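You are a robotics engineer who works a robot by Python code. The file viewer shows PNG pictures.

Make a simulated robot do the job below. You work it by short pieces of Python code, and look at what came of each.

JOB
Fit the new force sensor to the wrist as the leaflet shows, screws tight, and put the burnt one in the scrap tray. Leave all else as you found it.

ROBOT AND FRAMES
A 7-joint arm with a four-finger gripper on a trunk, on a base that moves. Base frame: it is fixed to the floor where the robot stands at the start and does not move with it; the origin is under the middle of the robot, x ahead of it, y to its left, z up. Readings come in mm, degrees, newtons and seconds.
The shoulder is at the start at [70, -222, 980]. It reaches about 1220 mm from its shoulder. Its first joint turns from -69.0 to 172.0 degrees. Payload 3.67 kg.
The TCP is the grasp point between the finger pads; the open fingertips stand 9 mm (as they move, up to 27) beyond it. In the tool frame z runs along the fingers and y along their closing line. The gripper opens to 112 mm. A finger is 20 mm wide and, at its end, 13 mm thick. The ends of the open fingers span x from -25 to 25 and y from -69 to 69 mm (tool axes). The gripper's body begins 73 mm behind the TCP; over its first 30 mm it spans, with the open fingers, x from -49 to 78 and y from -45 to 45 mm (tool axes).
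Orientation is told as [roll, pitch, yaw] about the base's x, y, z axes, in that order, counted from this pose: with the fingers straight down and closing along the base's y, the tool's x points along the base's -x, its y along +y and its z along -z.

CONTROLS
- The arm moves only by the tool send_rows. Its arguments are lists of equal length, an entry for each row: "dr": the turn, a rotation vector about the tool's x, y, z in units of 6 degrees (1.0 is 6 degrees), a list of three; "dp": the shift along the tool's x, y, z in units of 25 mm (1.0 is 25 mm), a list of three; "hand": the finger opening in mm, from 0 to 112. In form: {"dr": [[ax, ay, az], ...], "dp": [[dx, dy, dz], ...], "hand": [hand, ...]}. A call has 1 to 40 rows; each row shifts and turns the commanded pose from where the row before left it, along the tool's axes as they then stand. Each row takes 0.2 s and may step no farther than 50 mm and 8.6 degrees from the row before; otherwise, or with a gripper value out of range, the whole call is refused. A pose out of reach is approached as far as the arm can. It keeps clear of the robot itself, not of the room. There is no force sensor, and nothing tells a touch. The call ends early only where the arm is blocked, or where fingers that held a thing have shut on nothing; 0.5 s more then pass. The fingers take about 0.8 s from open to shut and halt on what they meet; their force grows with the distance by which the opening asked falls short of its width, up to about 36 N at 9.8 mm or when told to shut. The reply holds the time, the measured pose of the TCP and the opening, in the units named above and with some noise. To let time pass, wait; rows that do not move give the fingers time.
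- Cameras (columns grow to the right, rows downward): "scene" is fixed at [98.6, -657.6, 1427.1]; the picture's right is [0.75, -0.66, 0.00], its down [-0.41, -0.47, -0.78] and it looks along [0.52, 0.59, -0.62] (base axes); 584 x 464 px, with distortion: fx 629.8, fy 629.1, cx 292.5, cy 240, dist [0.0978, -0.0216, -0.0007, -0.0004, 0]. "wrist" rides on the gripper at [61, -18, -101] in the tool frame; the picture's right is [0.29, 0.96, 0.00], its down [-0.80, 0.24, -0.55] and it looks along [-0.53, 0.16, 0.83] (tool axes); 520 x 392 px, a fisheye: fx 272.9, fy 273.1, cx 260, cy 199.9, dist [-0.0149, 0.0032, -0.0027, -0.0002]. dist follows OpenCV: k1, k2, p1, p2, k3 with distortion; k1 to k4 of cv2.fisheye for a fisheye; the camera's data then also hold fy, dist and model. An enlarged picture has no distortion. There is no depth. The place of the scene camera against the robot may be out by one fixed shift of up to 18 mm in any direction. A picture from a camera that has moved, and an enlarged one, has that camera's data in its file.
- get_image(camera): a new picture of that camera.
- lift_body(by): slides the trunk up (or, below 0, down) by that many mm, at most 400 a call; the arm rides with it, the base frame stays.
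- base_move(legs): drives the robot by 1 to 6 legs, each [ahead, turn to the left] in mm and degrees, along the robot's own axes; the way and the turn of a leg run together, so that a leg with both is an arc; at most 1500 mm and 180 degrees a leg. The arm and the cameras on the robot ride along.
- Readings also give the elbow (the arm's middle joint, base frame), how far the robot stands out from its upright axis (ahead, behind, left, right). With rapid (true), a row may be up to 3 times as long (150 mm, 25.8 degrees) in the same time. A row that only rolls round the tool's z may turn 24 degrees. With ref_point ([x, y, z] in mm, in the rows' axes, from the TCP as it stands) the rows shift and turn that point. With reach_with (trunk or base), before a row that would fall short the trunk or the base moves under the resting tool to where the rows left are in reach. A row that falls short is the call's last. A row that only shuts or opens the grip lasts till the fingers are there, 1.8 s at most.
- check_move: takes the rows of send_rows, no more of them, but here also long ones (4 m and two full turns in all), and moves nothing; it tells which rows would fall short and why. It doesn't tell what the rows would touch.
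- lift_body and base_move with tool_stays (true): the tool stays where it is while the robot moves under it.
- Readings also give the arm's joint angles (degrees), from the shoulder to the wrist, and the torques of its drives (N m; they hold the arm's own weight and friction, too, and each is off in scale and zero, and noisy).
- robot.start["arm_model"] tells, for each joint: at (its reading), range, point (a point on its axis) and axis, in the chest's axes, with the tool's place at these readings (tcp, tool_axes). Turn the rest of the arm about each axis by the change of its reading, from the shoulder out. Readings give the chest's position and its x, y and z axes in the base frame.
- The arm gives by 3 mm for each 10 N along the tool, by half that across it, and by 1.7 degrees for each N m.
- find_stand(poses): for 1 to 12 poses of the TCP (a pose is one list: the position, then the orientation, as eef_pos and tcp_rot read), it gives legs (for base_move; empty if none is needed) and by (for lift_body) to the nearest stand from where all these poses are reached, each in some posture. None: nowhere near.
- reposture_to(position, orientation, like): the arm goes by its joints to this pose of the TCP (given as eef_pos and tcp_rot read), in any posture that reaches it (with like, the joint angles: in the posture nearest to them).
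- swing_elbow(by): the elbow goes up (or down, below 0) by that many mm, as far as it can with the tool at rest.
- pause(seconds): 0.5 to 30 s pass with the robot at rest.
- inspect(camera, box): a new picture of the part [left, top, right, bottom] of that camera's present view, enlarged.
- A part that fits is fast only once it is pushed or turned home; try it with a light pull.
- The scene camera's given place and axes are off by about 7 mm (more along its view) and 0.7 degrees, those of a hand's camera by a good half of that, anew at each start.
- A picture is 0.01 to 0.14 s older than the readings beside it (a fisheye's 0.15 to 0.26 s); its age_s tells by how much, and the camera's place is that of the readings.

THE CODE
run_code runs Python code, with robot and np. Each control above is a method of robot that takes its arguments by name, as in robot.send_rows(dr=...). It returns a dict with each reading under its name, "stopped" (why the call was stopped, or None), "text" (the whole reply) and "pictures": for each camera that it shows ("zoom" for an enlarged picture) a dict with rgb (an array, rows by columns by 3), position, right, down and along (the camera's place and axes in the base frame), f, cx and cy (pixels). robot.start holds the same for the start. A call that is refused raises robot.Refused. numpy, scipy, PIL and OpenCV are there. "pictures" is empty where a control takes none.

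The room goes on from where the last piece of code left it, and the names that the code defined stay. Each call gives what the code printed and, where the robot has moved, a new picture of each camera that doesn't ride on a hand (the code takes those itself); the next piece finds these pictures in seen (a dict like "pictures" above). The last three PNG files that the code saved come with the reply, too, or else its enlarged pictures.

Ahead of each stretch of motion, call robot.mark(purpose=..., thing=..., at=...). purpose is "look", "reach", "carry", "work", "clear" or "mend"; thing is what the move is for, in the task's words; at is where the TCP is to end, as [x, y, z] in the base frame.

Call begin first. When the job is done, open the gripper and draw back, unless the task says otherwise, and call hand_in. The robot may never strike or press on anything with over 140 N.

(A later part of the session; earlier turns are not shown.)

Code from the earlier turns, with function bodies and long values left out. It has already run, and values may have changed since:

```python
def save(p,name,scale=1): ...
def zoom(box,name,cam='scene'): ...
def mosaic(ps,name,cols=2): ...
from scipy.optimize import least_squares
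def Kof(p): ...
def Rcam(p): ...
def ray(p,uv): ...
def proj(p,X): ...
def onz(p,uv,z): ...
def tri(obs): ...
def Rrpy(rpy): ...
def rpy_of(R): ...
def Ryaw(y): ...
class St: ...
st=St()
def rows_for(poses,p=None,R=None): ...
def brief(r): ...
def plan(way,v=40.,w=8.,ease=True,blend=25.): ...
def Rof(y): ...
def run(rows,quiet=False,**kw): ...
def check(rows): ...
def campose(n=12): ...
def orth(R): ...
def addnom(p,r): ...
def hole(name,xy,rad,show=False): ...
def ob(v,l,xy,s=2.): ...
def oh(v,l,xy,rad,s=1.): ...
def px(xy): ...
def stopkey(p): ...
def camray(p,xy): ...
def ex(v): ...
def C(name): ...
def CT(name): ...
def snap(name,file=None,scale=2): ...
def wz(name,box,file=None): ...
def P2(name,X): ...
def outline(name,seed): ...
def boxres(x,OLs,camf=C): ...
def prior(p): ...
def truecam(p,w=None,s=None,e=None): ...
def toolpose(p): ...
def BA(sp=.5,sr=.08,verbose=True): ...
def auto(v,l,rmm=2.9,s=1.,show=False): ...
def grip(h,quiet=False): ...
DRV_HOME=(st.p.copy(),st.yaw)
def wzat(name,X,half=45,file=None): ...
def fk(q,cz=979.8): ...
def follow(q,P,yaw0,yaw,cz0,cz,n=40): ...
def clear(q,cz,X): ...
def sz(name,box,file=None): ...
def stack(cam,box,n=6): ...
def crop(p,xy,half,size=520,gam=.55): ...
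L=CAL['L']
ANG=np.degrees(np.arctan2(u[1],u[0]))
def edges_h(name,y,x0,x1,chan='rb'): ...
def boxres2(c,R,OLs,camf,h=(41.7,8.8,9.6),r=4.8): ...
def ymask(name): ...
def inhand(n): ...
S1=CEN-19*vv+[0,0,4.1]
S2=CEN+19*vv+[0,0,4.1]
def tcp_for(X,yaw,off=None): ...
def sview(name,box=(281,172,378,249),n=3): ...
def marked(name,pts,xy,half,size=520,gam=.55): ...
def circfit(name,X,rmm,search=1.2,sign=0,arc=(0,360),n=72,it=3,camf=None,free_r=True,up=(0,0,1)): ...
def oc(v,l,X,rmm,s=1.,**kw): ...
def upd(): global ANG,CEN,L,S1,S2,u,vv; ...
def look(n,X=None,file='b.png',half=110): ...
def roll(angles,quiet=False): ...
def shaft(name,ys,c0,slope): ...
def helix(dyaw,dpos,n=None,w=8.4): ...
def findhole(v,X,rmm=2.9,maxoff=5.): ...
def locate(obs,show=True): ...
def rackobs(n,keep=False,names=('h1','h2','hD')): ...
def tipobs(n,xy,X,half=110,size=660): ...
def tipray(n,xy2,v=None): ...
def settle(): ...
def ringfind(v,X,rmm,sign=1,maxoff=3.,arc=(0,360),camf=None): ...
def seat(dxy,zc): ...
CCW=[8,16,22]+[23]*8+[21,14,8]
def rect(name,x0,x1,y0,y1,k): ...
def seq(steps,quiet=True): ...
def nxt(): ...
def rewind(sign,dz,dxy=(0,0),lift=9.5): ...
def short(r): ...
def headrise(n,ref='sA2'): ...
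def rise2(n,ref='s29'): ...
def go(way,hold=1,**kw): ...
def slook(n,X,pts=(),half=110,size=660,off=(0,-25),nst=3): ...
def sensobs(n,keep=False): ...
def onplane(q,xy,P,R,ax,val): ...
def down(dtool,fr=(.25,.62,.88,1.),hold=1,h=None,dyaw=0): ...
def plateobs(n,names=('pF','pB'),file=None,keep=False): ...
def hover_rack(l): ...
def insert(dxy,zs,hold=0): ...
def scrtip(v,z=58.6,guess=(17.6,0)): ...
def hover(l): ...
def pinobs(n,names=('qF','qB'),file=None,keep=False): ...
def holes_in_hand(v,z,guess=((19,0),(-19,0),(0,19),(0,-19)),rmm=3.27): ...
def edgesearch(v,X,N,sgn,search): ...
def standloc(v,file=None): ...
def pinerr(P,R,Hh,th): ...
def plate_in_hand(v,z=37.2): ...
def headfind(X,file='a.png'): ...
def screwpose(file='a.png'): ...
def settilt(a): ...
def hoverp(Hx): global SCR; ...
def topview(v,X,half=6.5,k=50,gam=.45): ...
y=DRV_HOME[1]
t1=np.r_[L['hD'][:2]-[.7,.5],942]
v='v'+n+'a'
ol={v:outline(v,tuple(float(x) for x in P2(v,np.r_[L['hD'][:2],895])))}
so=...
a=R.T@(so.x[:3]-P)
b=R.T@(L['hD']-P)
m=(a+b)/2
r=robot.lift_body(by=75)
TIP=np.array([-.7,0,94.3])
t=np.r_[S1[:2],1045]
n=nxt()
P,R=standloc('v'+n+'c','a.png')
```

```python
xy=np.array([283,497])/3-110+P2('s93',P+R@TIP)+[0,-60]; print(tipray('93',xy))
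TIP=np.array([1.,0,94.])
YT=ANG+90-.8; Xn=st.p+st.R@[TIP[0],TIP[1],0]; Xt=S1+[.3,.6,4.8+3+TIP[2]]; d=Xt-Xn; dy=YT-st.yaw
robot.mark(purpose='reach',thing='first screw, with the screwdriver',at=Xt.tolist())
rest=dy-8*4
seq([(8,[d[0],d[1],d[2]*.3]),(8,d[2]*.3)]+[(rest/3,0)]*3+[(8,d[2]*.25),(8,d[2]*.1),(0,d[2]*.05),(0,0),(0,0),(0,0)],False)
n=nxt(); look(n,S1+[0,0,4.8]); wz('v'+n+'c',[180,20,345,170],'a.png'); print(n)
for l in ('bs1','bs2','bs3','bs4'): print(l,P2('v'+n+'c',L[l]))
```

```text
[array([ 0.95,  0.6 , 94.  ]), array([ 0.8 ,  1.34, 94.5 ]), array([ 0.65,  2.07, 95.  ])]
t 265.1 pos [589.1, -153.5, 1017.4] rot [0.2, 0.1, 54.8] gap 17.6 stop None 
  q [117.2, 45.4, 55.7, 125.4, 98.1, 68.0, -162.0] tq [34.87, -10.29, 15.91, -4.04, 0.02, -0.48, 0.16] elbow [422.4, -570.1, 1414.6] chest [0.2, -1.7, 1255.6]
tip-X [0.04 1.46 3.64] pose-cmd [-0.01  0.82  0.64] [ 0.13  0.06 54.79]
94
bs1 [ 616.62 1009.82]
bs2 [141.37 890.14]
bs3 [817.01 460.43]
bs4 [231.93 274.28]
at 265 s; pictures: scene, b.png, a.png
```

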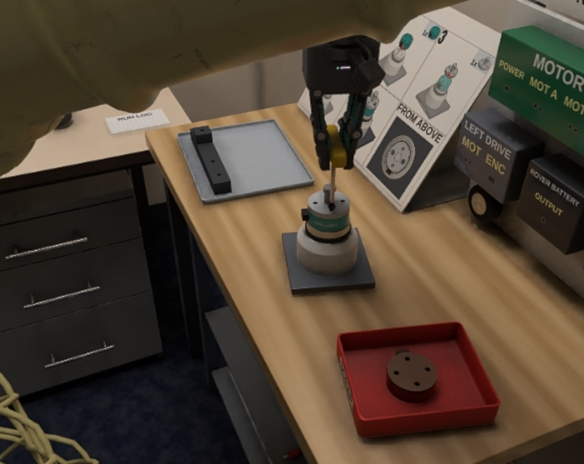

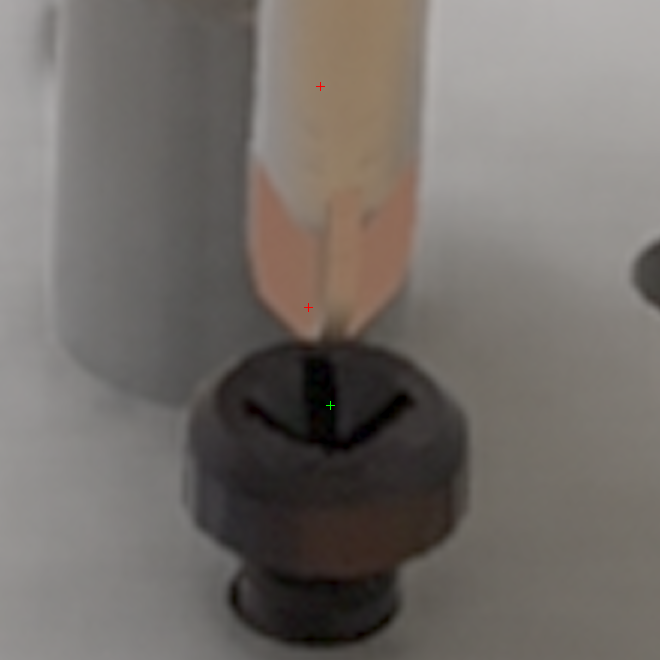

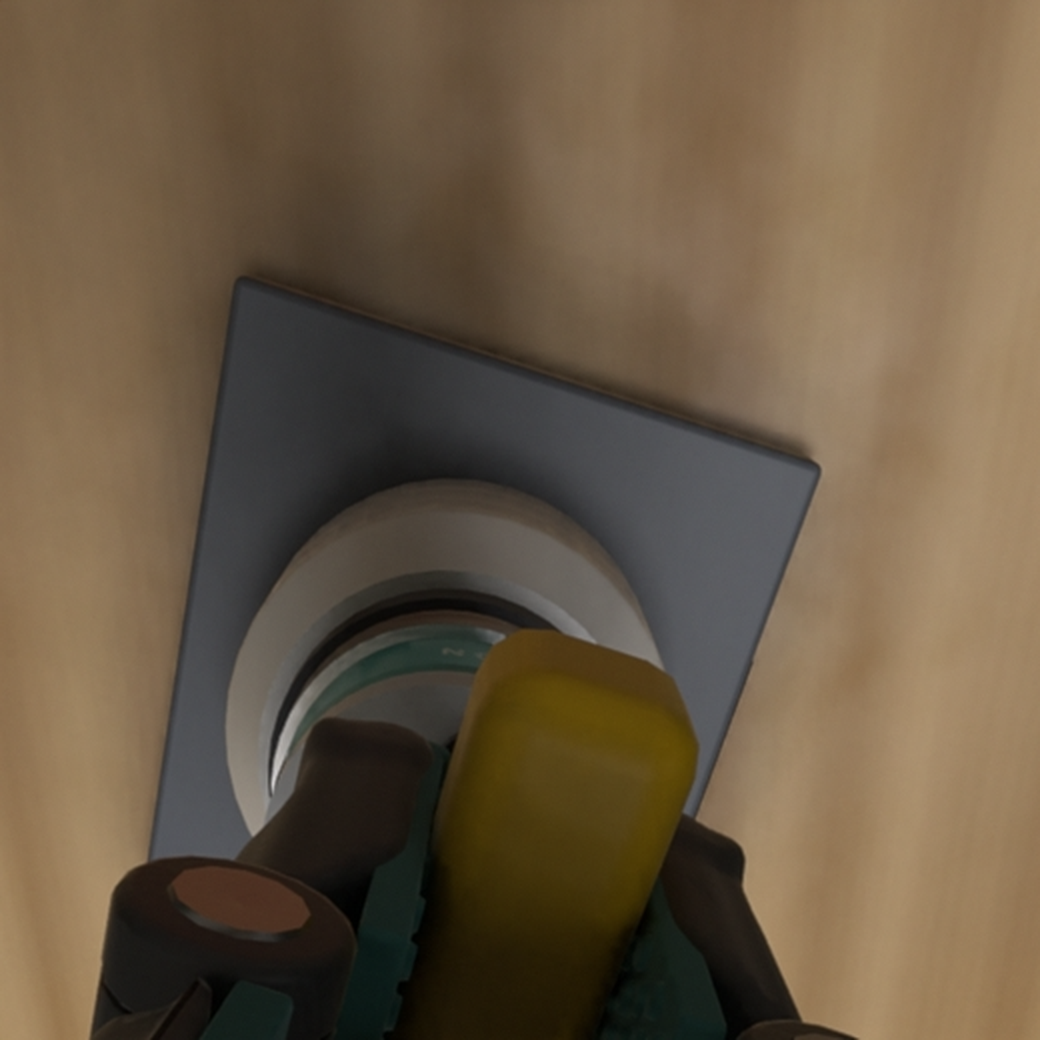

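```python
robot.mark(purpose='work',thing='first screw',at=[float(st.p[0]),float(st.p[1]),1005.5])
dz=1007.3-st.p[2]
r=seq([(0,[-.3,0,-2]),(0,-3),(0,-2.5),(0,dz+7.5)]); short(r)
tiles=[]; n=nxt(); tiles.append(look(n,S1,None)); h0=headrise('s'+n)
if r['eef_pos'][2]<1012.2:
    r=seq([(-a,0) for a in CCW]); short(r); n=nxt(); tiles.append(look(n,S1,None)); print('rise',h0,headrise('s'+n))
mosaic(tiles,'b.png')
```

```text
t 266.1 [589.8, -155.3, 1010.4] [-0.1, 0.0, 55.2] dz 3.1 q7 -162.1 tq [29.91, -10.48, 12.73, -3.86, 0.25, -0.62, 0.21]
tip-X [ 0.92 -0.32  1.48] pose-cmd [ 0.68 -0.88  3.11] [-0.13 -0.06 55.28]
  t 269.4 [587.5, -155.4, 1008.3] [0.0, 0.4, 141.9] dz 1.0 q7 108.9 tq [30.23, -12.02, 10.9, -4.74, 0.36, -0.51, 0.19]
tip-X [ 0.63  0.12 -0.7 ] pose-cmd [ 0.16 -0.14  0.92] [ -0.01   0.35 141.98]
rise 4.66 3.88
at 269 s; pictures: scene, b.png
```

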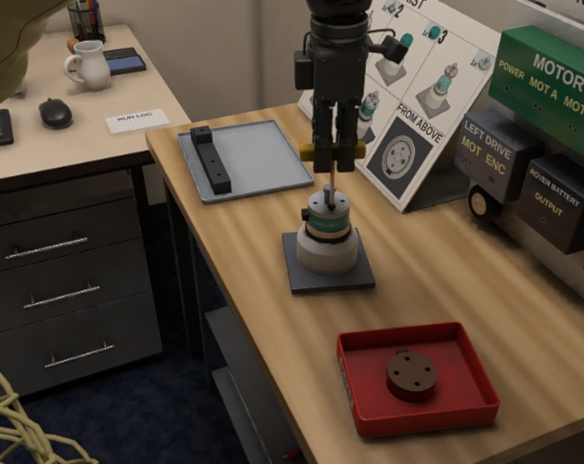

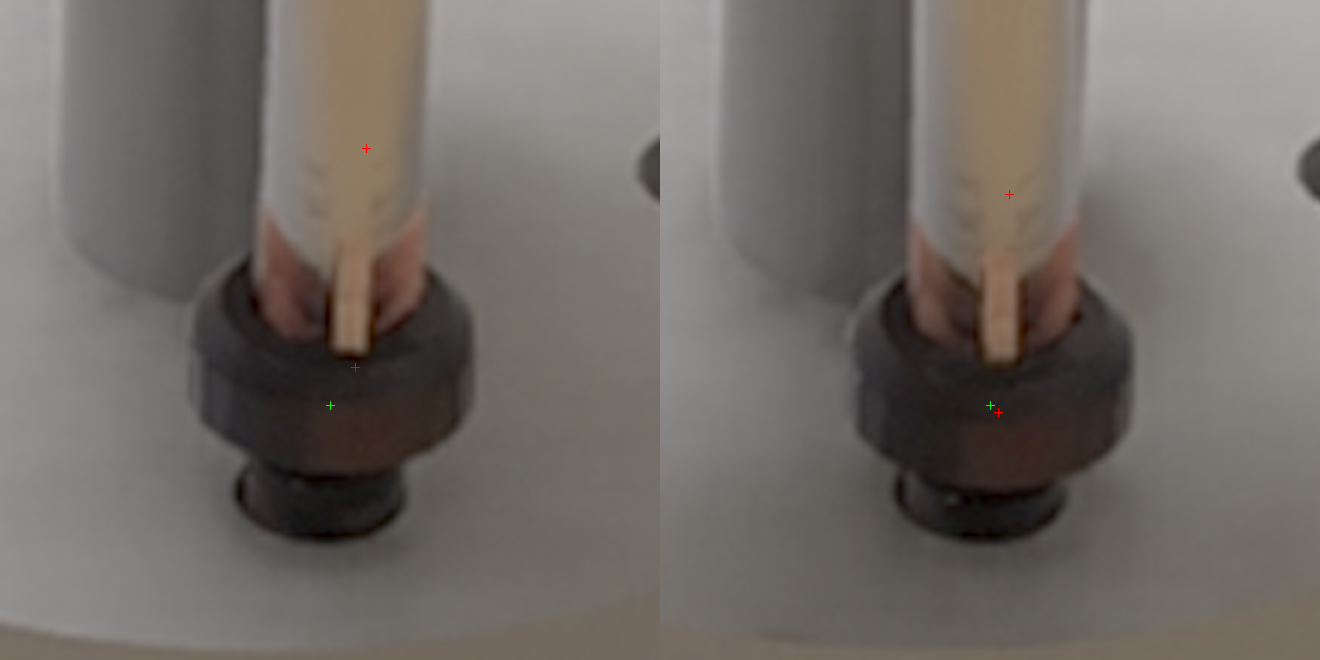

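```python
tiles=[]; h1=3.88
for k in range(5):
    r=rewind(-1,-.85 if k==0 else -.73,(-.4,.2) if k==0 else (0,0),lift=9); short(r); n=nxt(); a=look(n,S1,None); h0=headrise('s'+n)
    if r['eef_pos'][2]-st.p[2]>4.6: print('not seated'); tiles.append(a); break
    r=seq([(-x,0) for x in CCW]); short(r); n=nxt(); tiles.append(look(n,S1,None)); h1=headrise('s'+n); print('rise',k+2,h0,h1)
    if h0-h1<.45 or h1<.7: break
mosaic(tiles,'b.png',3)
```

```text
t 273.4 [589.0, -154.1, 1009.9] [-0.2, 0.0, 55.0] dz 3.5 q7 -161.5 tq [30.38, -9.64, 13.38, -3.4, 0.29, -0.63, 0.11]
tip-X [0.73 0.11 0.48] pose-cmd [ 0.75 -0.41  2.95] [-0.29  0.01 55.  ]
  t 276.5 [586.7, -155.4, 1008.5] [-0.2, 0.3, 142.2] dz 2.1 q7 109.3 tq [32.69, -12.15, 12.22, -4.78, 0.32, -0.63, 0.15]
tip-X [-0.09  0.93 -0.22] pose-cmd [-0.21  0.06  2.25] [ -0.23   0.22 142.21]
rise 2 3.92 3.0
  t 280.4 [589.3, -156.0, 1007.8] [-0.3, -0.3, 55.0] dz 2.1 q7 -161.3 tq [30.93, -10.0, 13.36, -2.33, 0.87, -0.49, 0.11]
tip-X [ 0.94 -0.32 -0.99] pose-cmd [ 0.58 -1.28  2.21] [-0.32 -0.35 55.01]
  t 283.6 [587.6, -156.0, 1007.4] [-0.2, 0.2, 141.9] dz 1.7 q7 110.0 tq [31.45, -11.29, 13.03, -5.25, 0.01, -0.12, 0.05]
tip-X [ 0.24  0.12 -1.23] pose-cmd [ 0.2  -0.82  1.96] [ -0.24   0.16 141.88]
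rise 3 3.09 2.38
  t 287.6 [589.1, -154.5, 1007.8] [-0.1, -0.1, 54.8] dz 2.8 q7 -161.3 tq [31.06, -10.17, 12.93, -3.1, 0.57, -0.42, 0.05]
tip-X [ 0.74  0.49 -0.91] pose-cmd [ 0.75 -0.39  3.03] [-0.17 -0.18 54.83]
  t 290.9 [587.3, -155.8, 1005.9] [0.0, -0.1, 142.0] dz 0.9 q7 110.1 tq [31.56, -10.43, 12.72, -4.56, 0.05, 0.0, 0.11]
tip-X [ 0.01  0.37 -2.13] pose-cmd [ 0.51 -0.64  1.8 ] [ -0.07  -0.13 142.  ]
rise 4 2.44 1.69
  t 294.9 [587.2, -155.8, 1006.8] [-0.3, -0.3, 55.0] dz 2.5 q7 -161.3 tq [30.86, -9.41, 12.51, -3.23, 0.5, -0.35, 0.14]
tip-X [-0.5  -0.03 -1.79] pose-cmd [-0.83 -0.99  2.87] [-0.31 -0.34 55.02]
  t 298.1 [586.8, -155.6, 1007.0] [0.1, 0.3, 142.3] dz 2.7 q7 110.5 tq [31.02, -11.41, 12.68, -3.92, 0.43, -0.74, 0.12]
tip-X [-0.48 -0.02 -2.18] pose-cmd [-0.33 -0.51  2.48] [  0.06   0.24 142.27]
rise 5 1.7 0.9
  t 302.1 [588.7, -154.6, 1006.5] [-0.2, -0.2, 55.0] dz 3.0 q7 -161.0 tq [31.6, -10.0, 15.0, -2.84, 0.65, -0.52, 0.19]
tip-X [ 0.24  0.74 -2.41] pose-cmd [ 0.1  -0.1   2.98] [-0.26 -0.21 55.01]
  t 305.4 [585.9, -156.8, 1005.7] [-0.3, 0.2, 142.0] dz 2.2 q7 111.2 tq [31.25, -10.43, 14.19, -3.45, 0.64, -0.42, 0.16]
tip-X [-0.87 -0.18 -3.31] pose-cmd [-0.99 -1.16  2.07] [ -0.28   0.18 141.99]
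rise 6 1.01 0.12
at 305 s; pictures: scene, b.png
```

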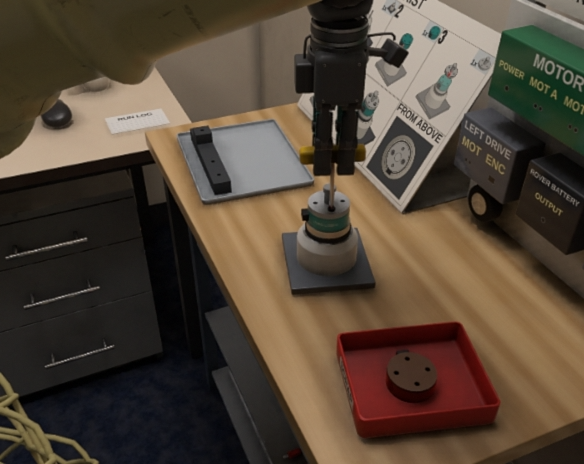

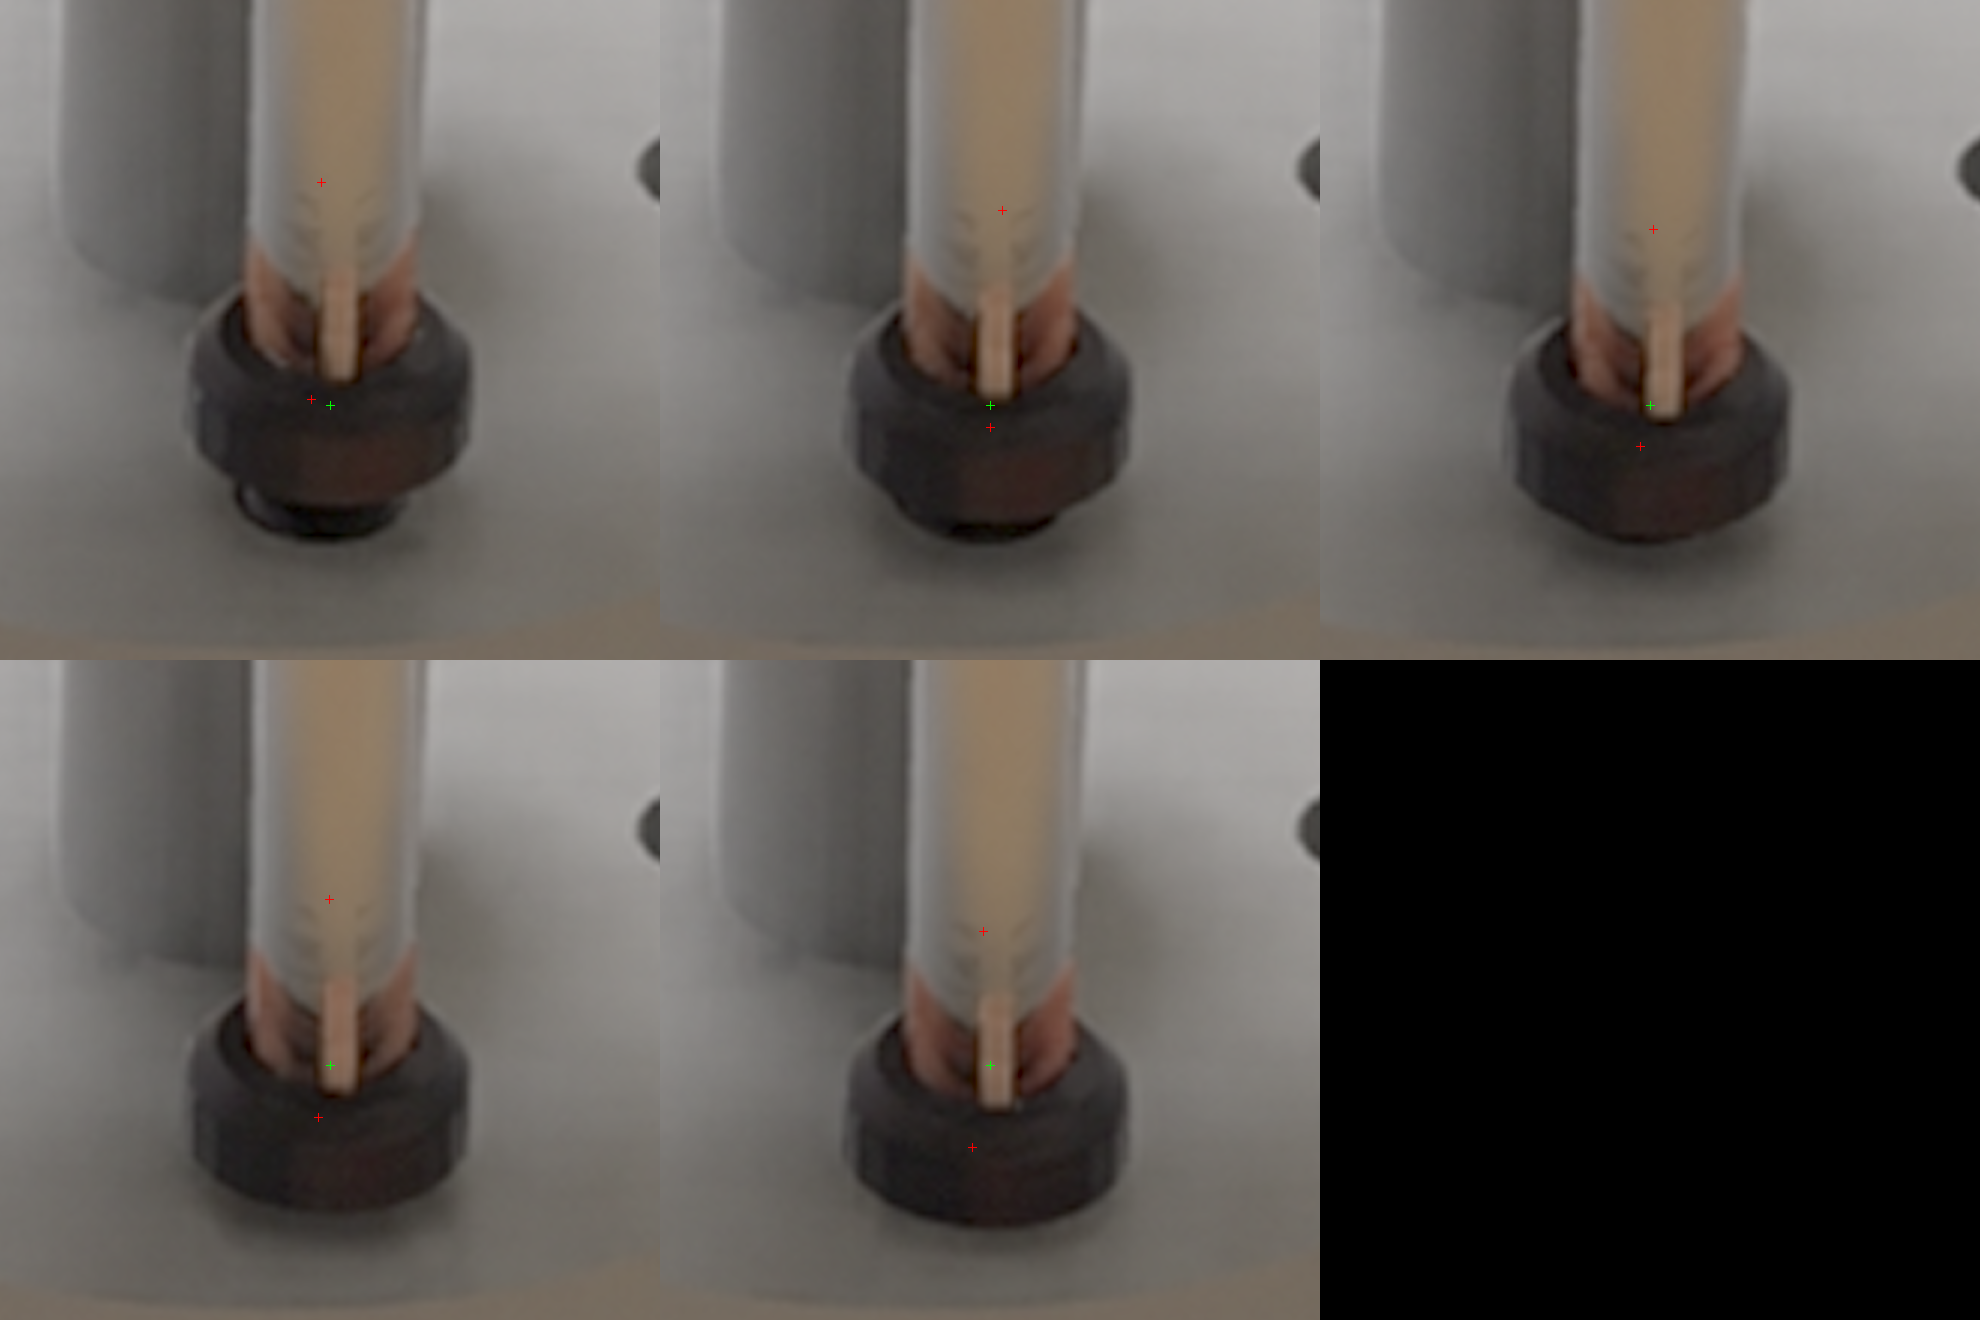

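```python
dz=999.2-st.p[2]
r=seq([(0,5),(0,[.3,.1,4])]+[(a,0) for a in (10,20,23.5,23.5,23.5,23.5,23.5,23.5,12)]+[(0,-2.5),(0,-3.5),(0,-3),(0,dz)]); short(r)
tiles=[]; n=nxt(); tiles.append(look(n,S1,None)); YS=st.yaw
def lag(r): return round((r['tcp_rot'][2]-st.yaw+180)%360-180,2)
def tstep(angles):
    r=seq([(-a,0) for a in angles]); print('turned',round(YS-st.yaw),'lag',lag(r),'tq7',r['joint torques'][6],'gap',r['finger_gap'],'pos',r['eef_pos'],r['tcp_rot']); return r
for angs in ((10,18,12),(12,13),(10,10),(10,10),(8,7),(8,7),(8,7)):
    r=tstep(angs)
    if r['joint torques'][6]>.42 or r['joint torques'][6]<-.15 or lag(r)>.8 or r['finger_gap']>18.6: break
n=nxt(); tiles.append(look(n,S1,None)); print(headrise('s'+n)); mosaic(tiles,'b.png'); wz('v'+n+'a',[165,50,335,285],'a.png'); inhand('v'+n+'a');
```

```text
t 308.8 [589.9, -156.5, 1004.8] [-0.1, -0.4, -35.3] dz 5.6 q7 -71.2 tq [25.61, -11.08, 9.59, -1.47, 0.59, -1.13, 0.26]
tip-X [ 0.68 -0.6  -3.6 ] pose-cmd [ 0.29 -0.9   6.13] [ -0.13  -0.45 -35.23]
turned 40 lag -0.02 tq7 -0.02 gap 17.6 pos [589.5, -156.8, 1004.7] [0.0, -0.5, -74.8]
turned 65 lag -0.02 tq7 0.01 gap 17.6 pos [587.6, -156.3, 1004.8] [0.3, -0.4, -99.8]
turned 85 lag -0.22 tq7 0.17 gap 17.6 pos [587.2, -156.4, 1004.7] [0.4, -0.2, -120.0]
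turned 105 lag -0.12 tq7 0.04 gap 17.6 pos [587.9, -156.4, 1005.0] [0.6, 0.0, -139.9]
turned 120 lag 0.08 tq7 0.1 gap 17.6 pos [587.9, -156.4, 1004.9] [0.3, 0.0, -154.7]
turned 135 lag -0.22 tq7 0.13 gap 17.6 pos [588.1, -156.6, 1004.9] [-0.1, 0.1, -170.0]
turned 150 lag -0.02 tq7 0.17 gap 17.6 pos [588.0, -156.1, 1004.8] [0.1, -0.1, 175.2]
tip-X [-0.09 -0.07 -3.94] pose-cmd [ 0.17 -0.9   5.79] [  0.05  -0.09 175.18]
-0.08
v108a [-0.92  0.11  6.7   0.94  0.36] 0.14069507388142566
at 314 s; pictures: scene, b.png, a.png
```

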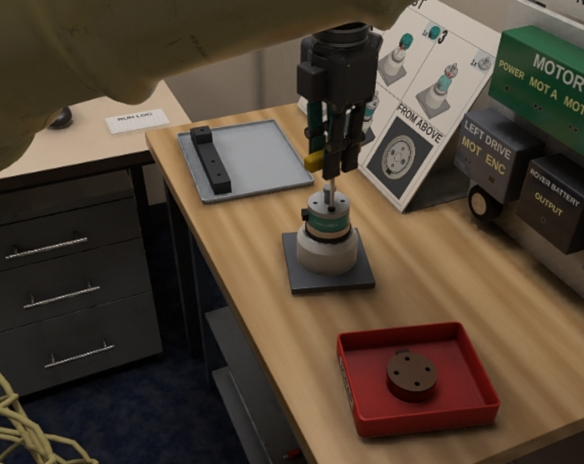

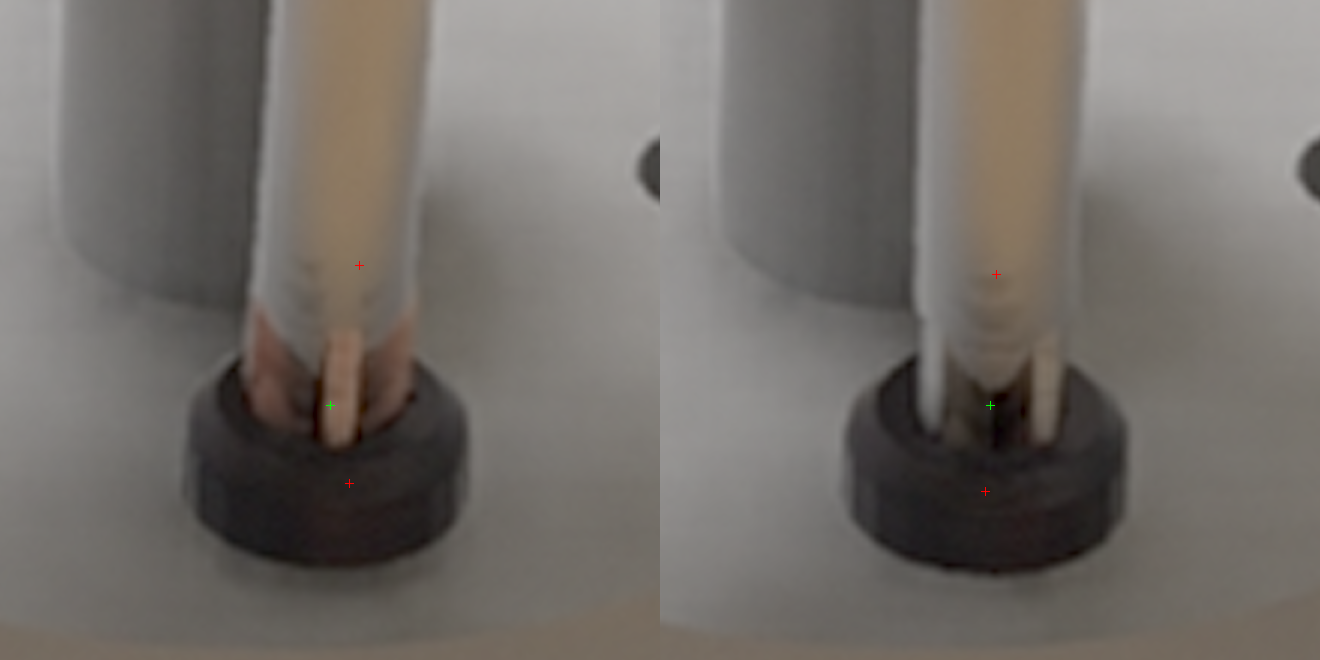

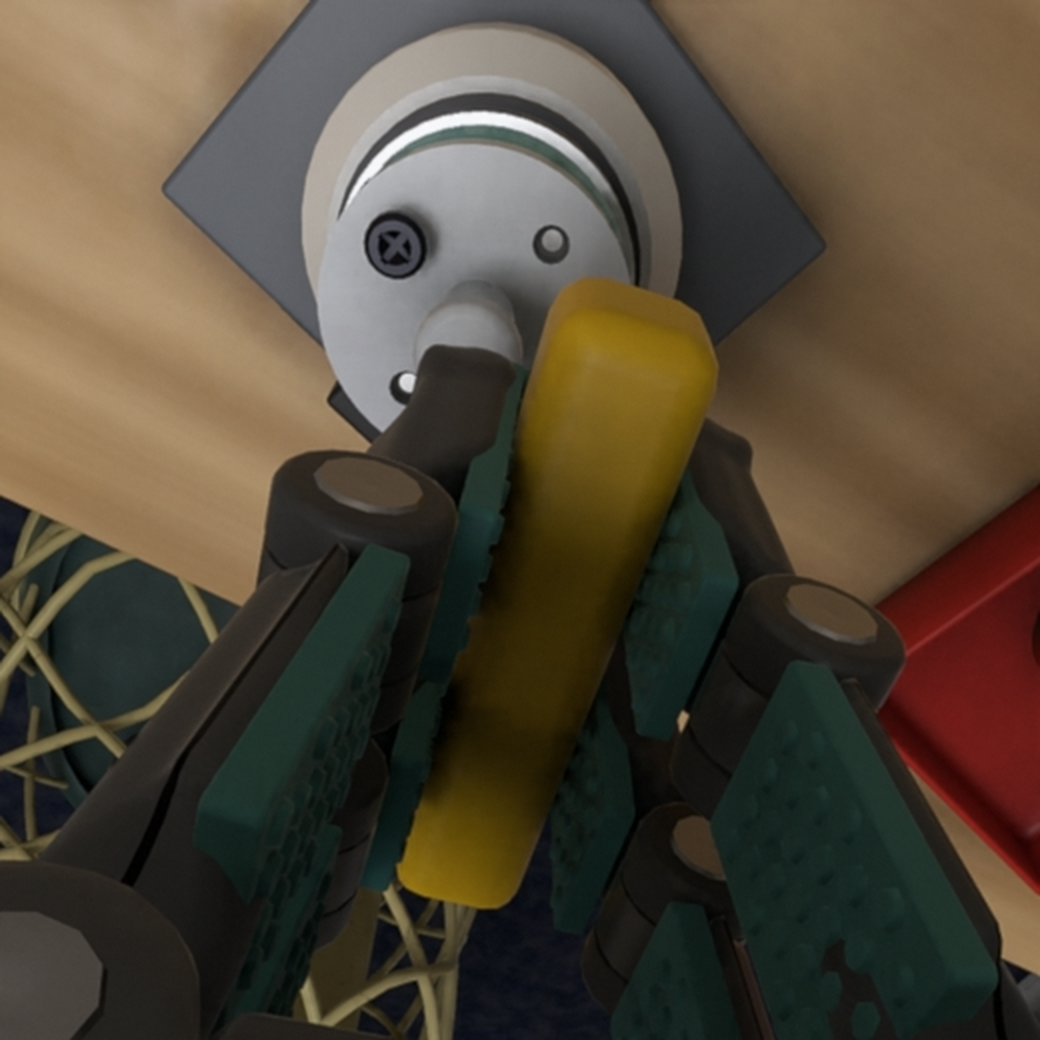

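```python
tiles=[]
for angs in ((8,7),)*4:
    r=tstep(angs); n=nxt(); tiles.append(look(n,S1,None)); print('   head',headrise('s'+n))
    if r['joint torques'][6]>.42 or r['joint torques'][6]<-.15 or lag(r)>.8 or r['finger_gap']>18.6: break
mosaic(tiles,'b.png'); wz('v'+n+'a',[165,50,335,285]); inhand('v'+n+'a'); print(r['joint angles'])
```

```text
turned 165 lag 0.28 tq7 0.19 gap 17.6 pos [586.4, -155.6, 1004.9] [0.1, 0.3, 160.5]
tip-X [-0.76  0.39 -3.96] pose-cmd [-1.   -0.18  5.75] [  0.12   0.26 160.43]
   head -0.16
turned 180 lag 0.08 tq7 0.2 gap 17.6 pos [587.8, -155.5, 1004.3] [0.2, 0.1, 145.3]
tip-X [ 0.04  0.25 -3.94] pose-cmd [ 0.2  -0.53  5.78] [  0.08   0.01 145.27]
   head -0.2
turned 195 lag 0.28 tq7 0.21 gap 17.6 pos [587.7, -155.0, 1004.2] [0.0, 0.3, 130.5]
tip-X [ 0.27  0.43 -4.57] pose-cmd [ 0.05 -0.17  5.14] [ -0.02   0.26 130.5 ]
   head -0.19
turned 210 lag 0.38 tq7 0.5 gap 17.6 pos [587.4, -153.9, 1004.9] [-0.2, 0.4, 115.6]
tip-X [ 0.46  1.03 -3.97] pose-cmd [-0.16  0.53  5.75] [ -0.29   0.41 115.6 ]
   head -0.2
v112a [-1.26  0.13  8.11 -1.03  0.24] 0.10879852622413376
[120.4, 42.8, 50.2, 125.8, 98.1, 63.5, 137.8]
at 317 s; pictures: scene, b.png
```

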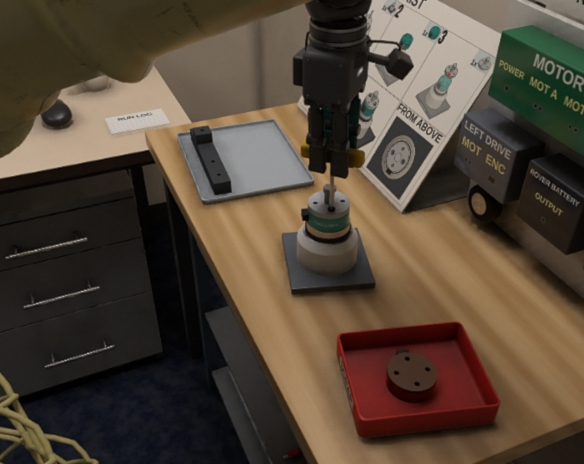

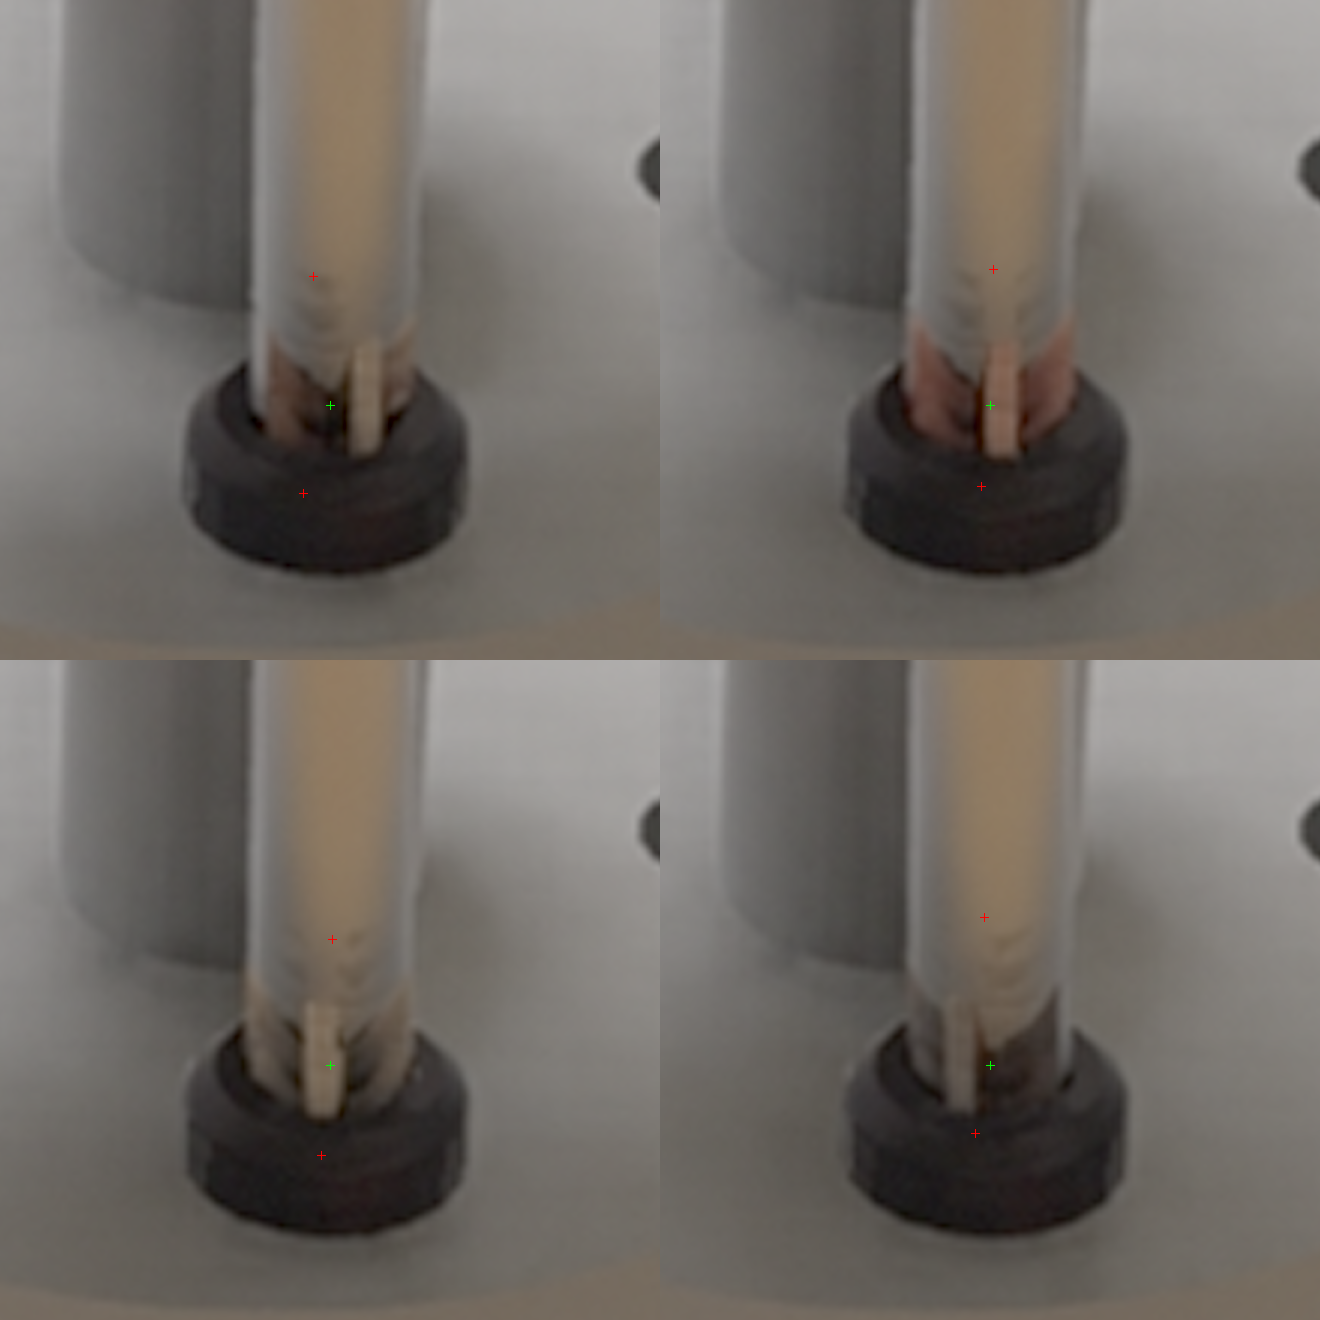

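```python
tiles=[]
for angs in ((5,),)*3:
    r=tstep(angs); n=nxt(); tiles.append(look(n,S1,None)); print('   head',headrise('s'+n))
    if r['joint torques'][6]>.72 or lag(r)>1.2 or r['finger_gap']>18.4: break
mosaic(tiles,'b.png'); wz('v'+n+'a',[165,50,335,285],'a.png'); inhand('v'+n+'a'); print(r['joint angles'])
```

```text
turned 215 lag 0.38 tq7 0.4 gap 17.6 pos [587.6, -154.0, 1004.9] [-0.2, 0.4, 110.6]
tip-X [-0.28  0.85 -3.55] pose-cmd [-0.73  0.41  6.16] [ -0.21   0.38 110.61]
   head -0.2
turned 220 lag 0.88 tq7 0.46 gap 17.6 pos [587.1, -154.9, 1005.4] [0.0, 0.3, 106.1]
tip-X [-0.08  0.45 -3.59] pose-cmd [-0.2  -0.05  6.12] [ -0.06   0.27 106.11]
   head -0.24
turned 225 lag 0.98 tq7 0.59 gap 17.6 pos [587.5, -154.9, 1005.4] [0.1, 0.2, 101.2]
tip-X [ 0.21  0.42 -3.74] pose-cmd [ 0.3  -0.2   5.98] [  0.04   0.17 101.18]
   head -0.22
v115a [-1.26  0.23  7.99 -0.54 -0.12] 0.1292887083696146
[120.4, 42.7, 49.9, 125.4, 98.7, 63.3, 151.7]
at 319 s; pictures: scene, b.png, a.png
```

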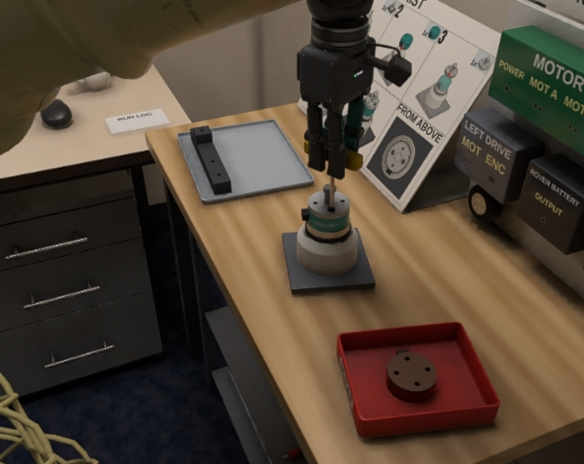

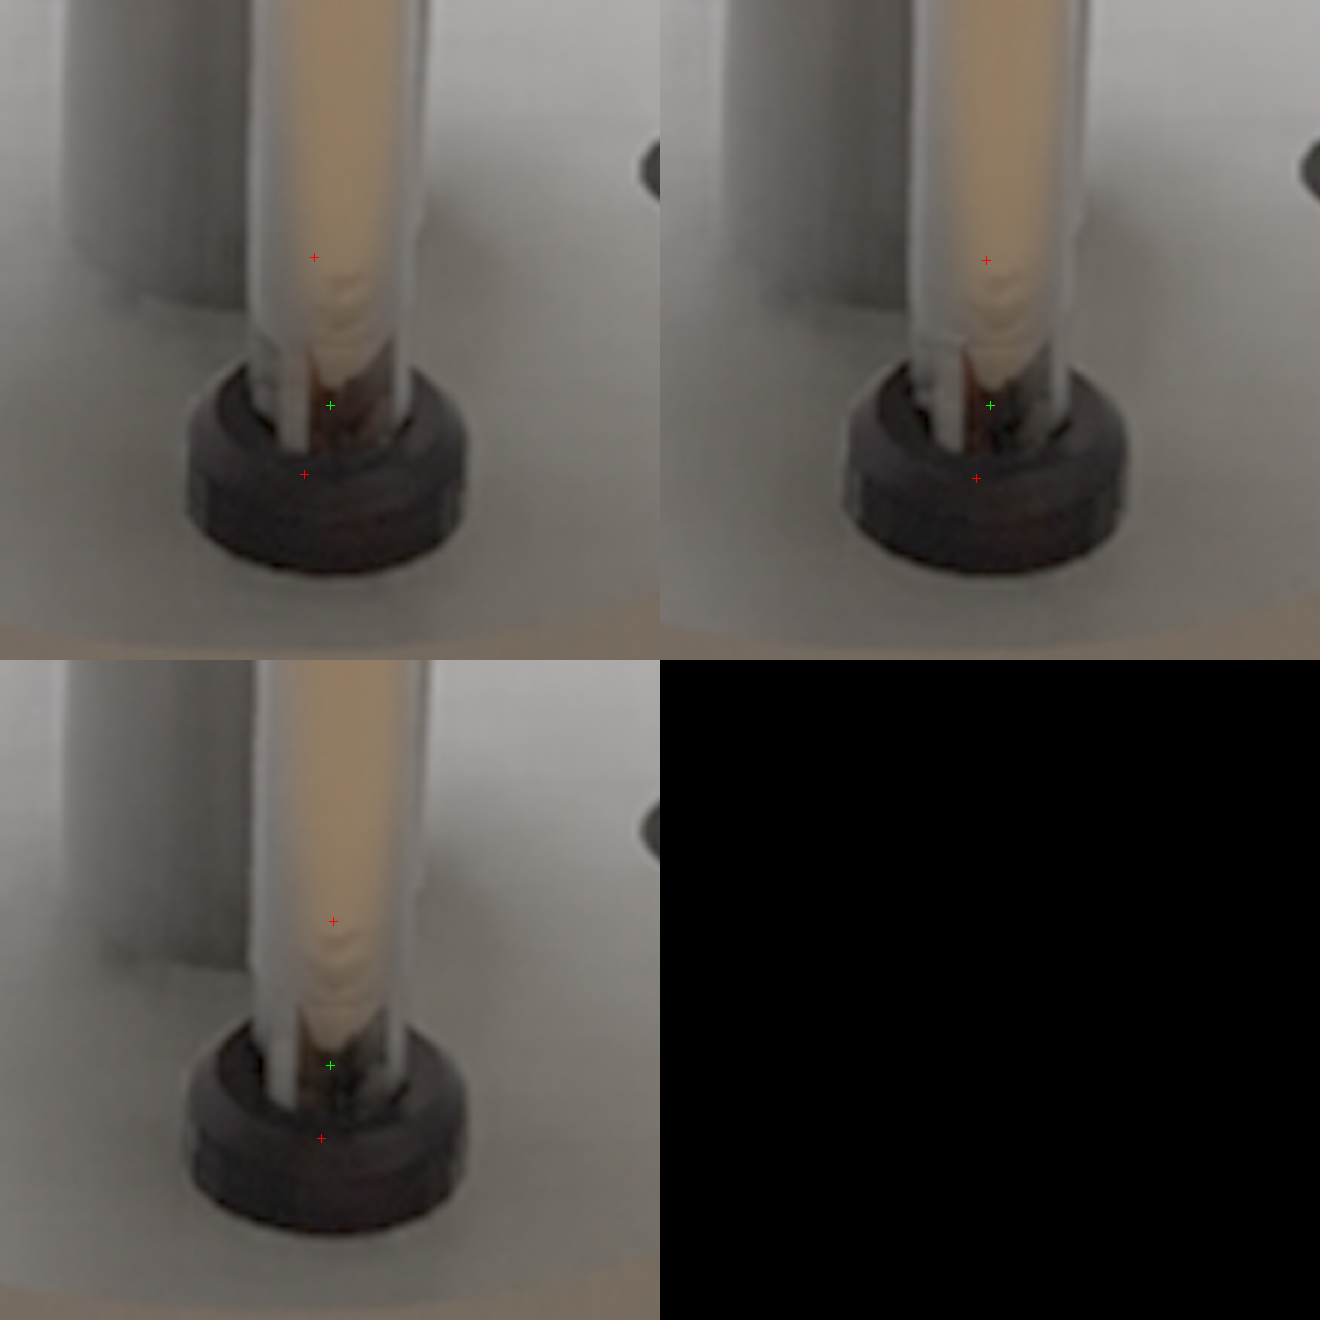

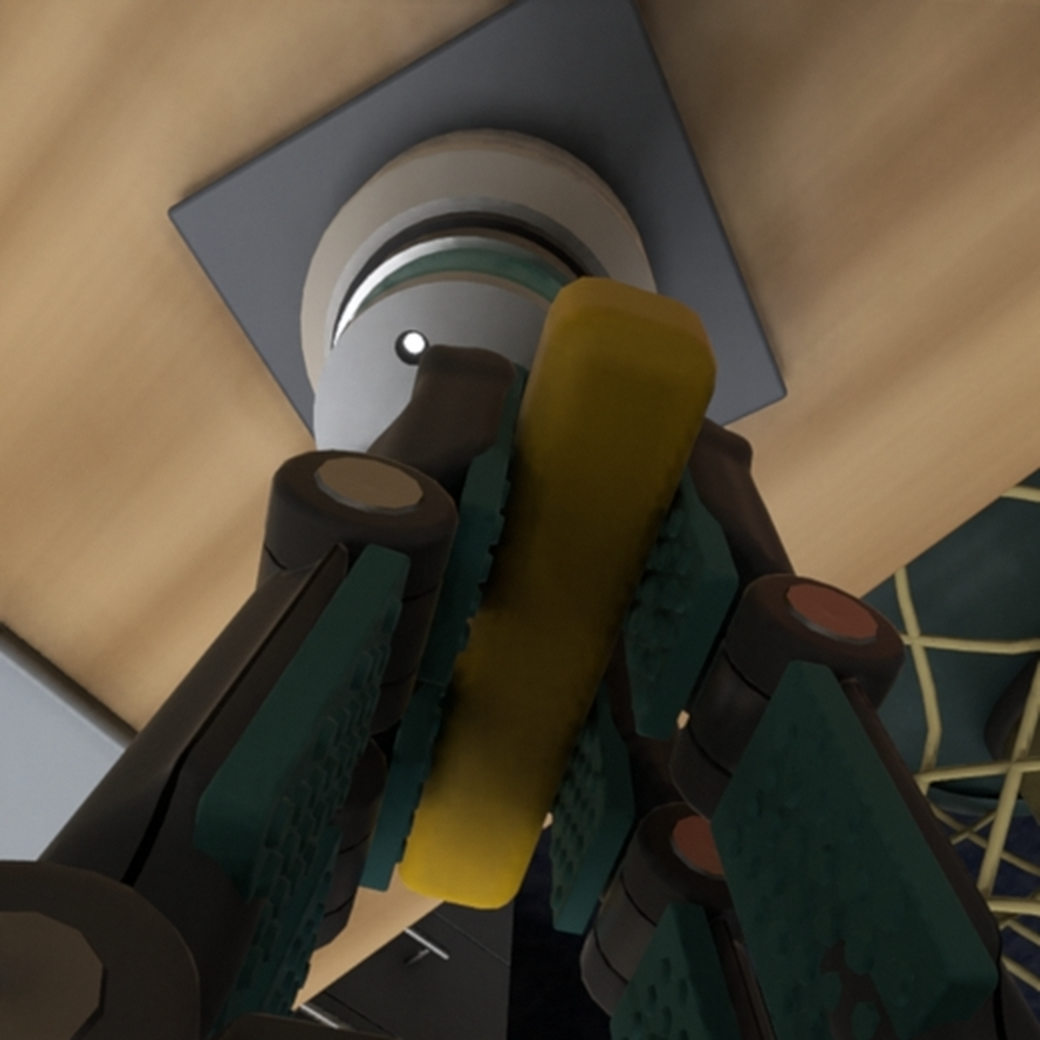

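```python
tiles=[]
for angs in ((5,),)*2:
    r=tstep(angs); n=nxt(); tiles.append(look(n,S1,None)); print('   head',headrise('s'+n))
    if r['joint torques'][6]>.85 or lag(r)>1.5 or r['finger_gap']>18.4: break
mosaic(tiles,'b.png'); print(r['joint angles'])
```

```text
turned 230 lag 0.88 tq7 0.66 gap 17.6 pos [587.2, -154.8, 1005.4] [-0.1, 0.3, 96.1]
tip-X [-0.06  0.22 -3.35] pose-cmd [-0.34 -0.3   6.36] [-0.2   0.25 96.11]
   head -0.18
turned 235 lag 0.98 tq7 0.74 gap 17.6 pos [587.4, -154.8, 1005.4] [-0.1, 0.3, 91.2]
tip-X [ 0.05  0.37 -3.75] pose-cmd [-0.11 -0.1   5.97] [-0.14  0.26 91.25]
   head -0.2
[121.0, 42.3, 49.2, 125.5, 98.8, 62.7, 161.6]
at 320 s; pictures: scene, b.png
```

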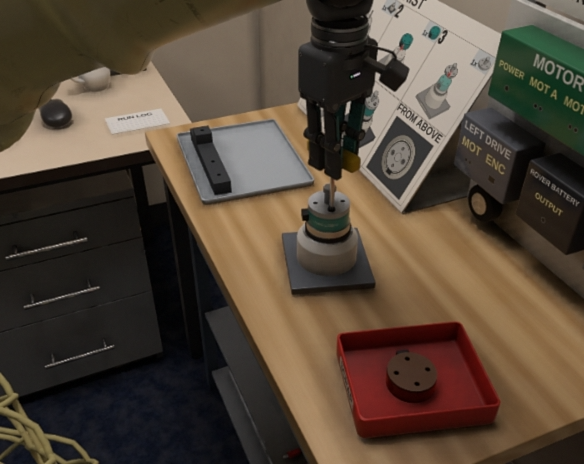

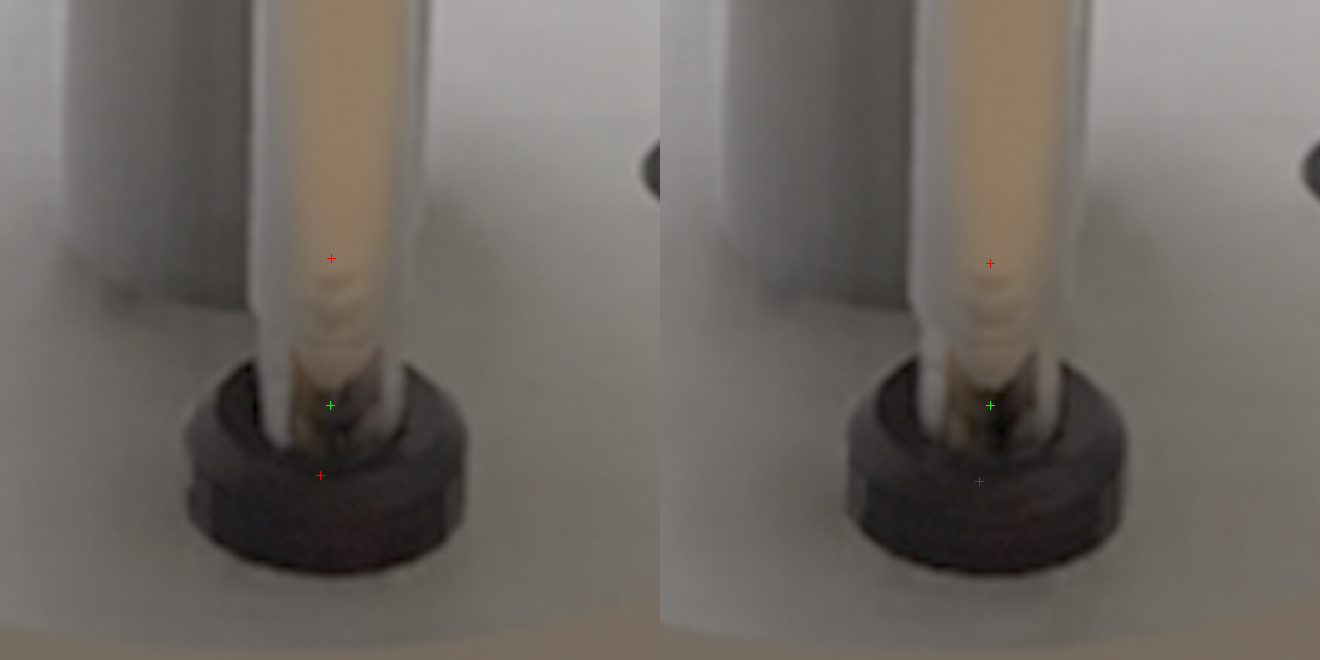

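```python
YT2=ANG+90+3.5
Xn=st.p+st.R@[TIP[0],TIP[1],0]; Xt=S2+[0,.5,4.8+3+TIP[2]]; d=Xt-Xn; dy=YT2-st.yaw; print(d,dy)
robot.mark(purpose='reach',thing='second screw, with the screwdriver',at=Xt.tolist())
up=1042-Xn[2]; dn=Xt[2]-1042; rest=dy-8.4*6-5-2
steps=[(2,3),(0,10),(8.4,up-23),(8.4,[d[0]*.1,d[1]*.1,10]),(8.4,[d[0]*.4,d[1]*.4,1]),(8.4,[d[0]*.38,d[1]*.38,0]),(8.4,[d[0]*.12,d[1]*.12,-1])]+[(rest/12,0)]*12+[(8.4,dn*.5),(5,dn*.35),(0,dn*.15),(0,0),(0,0),(0,0)]
seq(steps,False)
n=nxt(); look(n,S2+[0,0,4.8]); wz('v'+n+'c',[180,20,345,170],'a.png'); print(n,rise2('s'+n),headrise('s'+n))
for l in ('bs1','bs2','bs3','bs4'): print(l,P2('v'+n+'c',L[l]))
print(shaft('s'+n,[20,60,100,125],566,-.05),P2('s'+n,[S2+[0,0,z] for z in (14,27)]))
```

```text
[21.34 31.11 17.52] 329.3
t 325.1 pos [610.9, -125.5, 1017.7] rot [0.2, 0.0, 59.1] gap 17.6 stop None 
  q [106.7, 44.7, 68.4, 122.0, 95.3, 75.6, -164.7] tq [36.42, -7.12, 17.38, -3.64, 0.1, -0.43, 0.13] elbow [451.8, -561.4, 1355.8] chest [-0.4, -1.4, 1254.9]
tip-X [ 0.23 -1.41  3.9 ] pose-cmd [ 0.42 -2.09  0.9 ] [ 0.15 -0.03 59.08]
118 4.95 -0.08
bs1 [650.99 892.51]
bs2 [159.3  721.51]
bs3 [918.97 296.32]
bs4 [316.87  25.04]
[[ 20.  542.5 593.5 568. ]
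 [ 60.  539.7 591.6 565.7]
 [100.  537.9 589.5 563.7]
 [125.  537.2 589.3 563.2]] [[559.83 135.99]
 [564.35  40.74]]
at 325 s; pictures: scene, b.png, a.png
```

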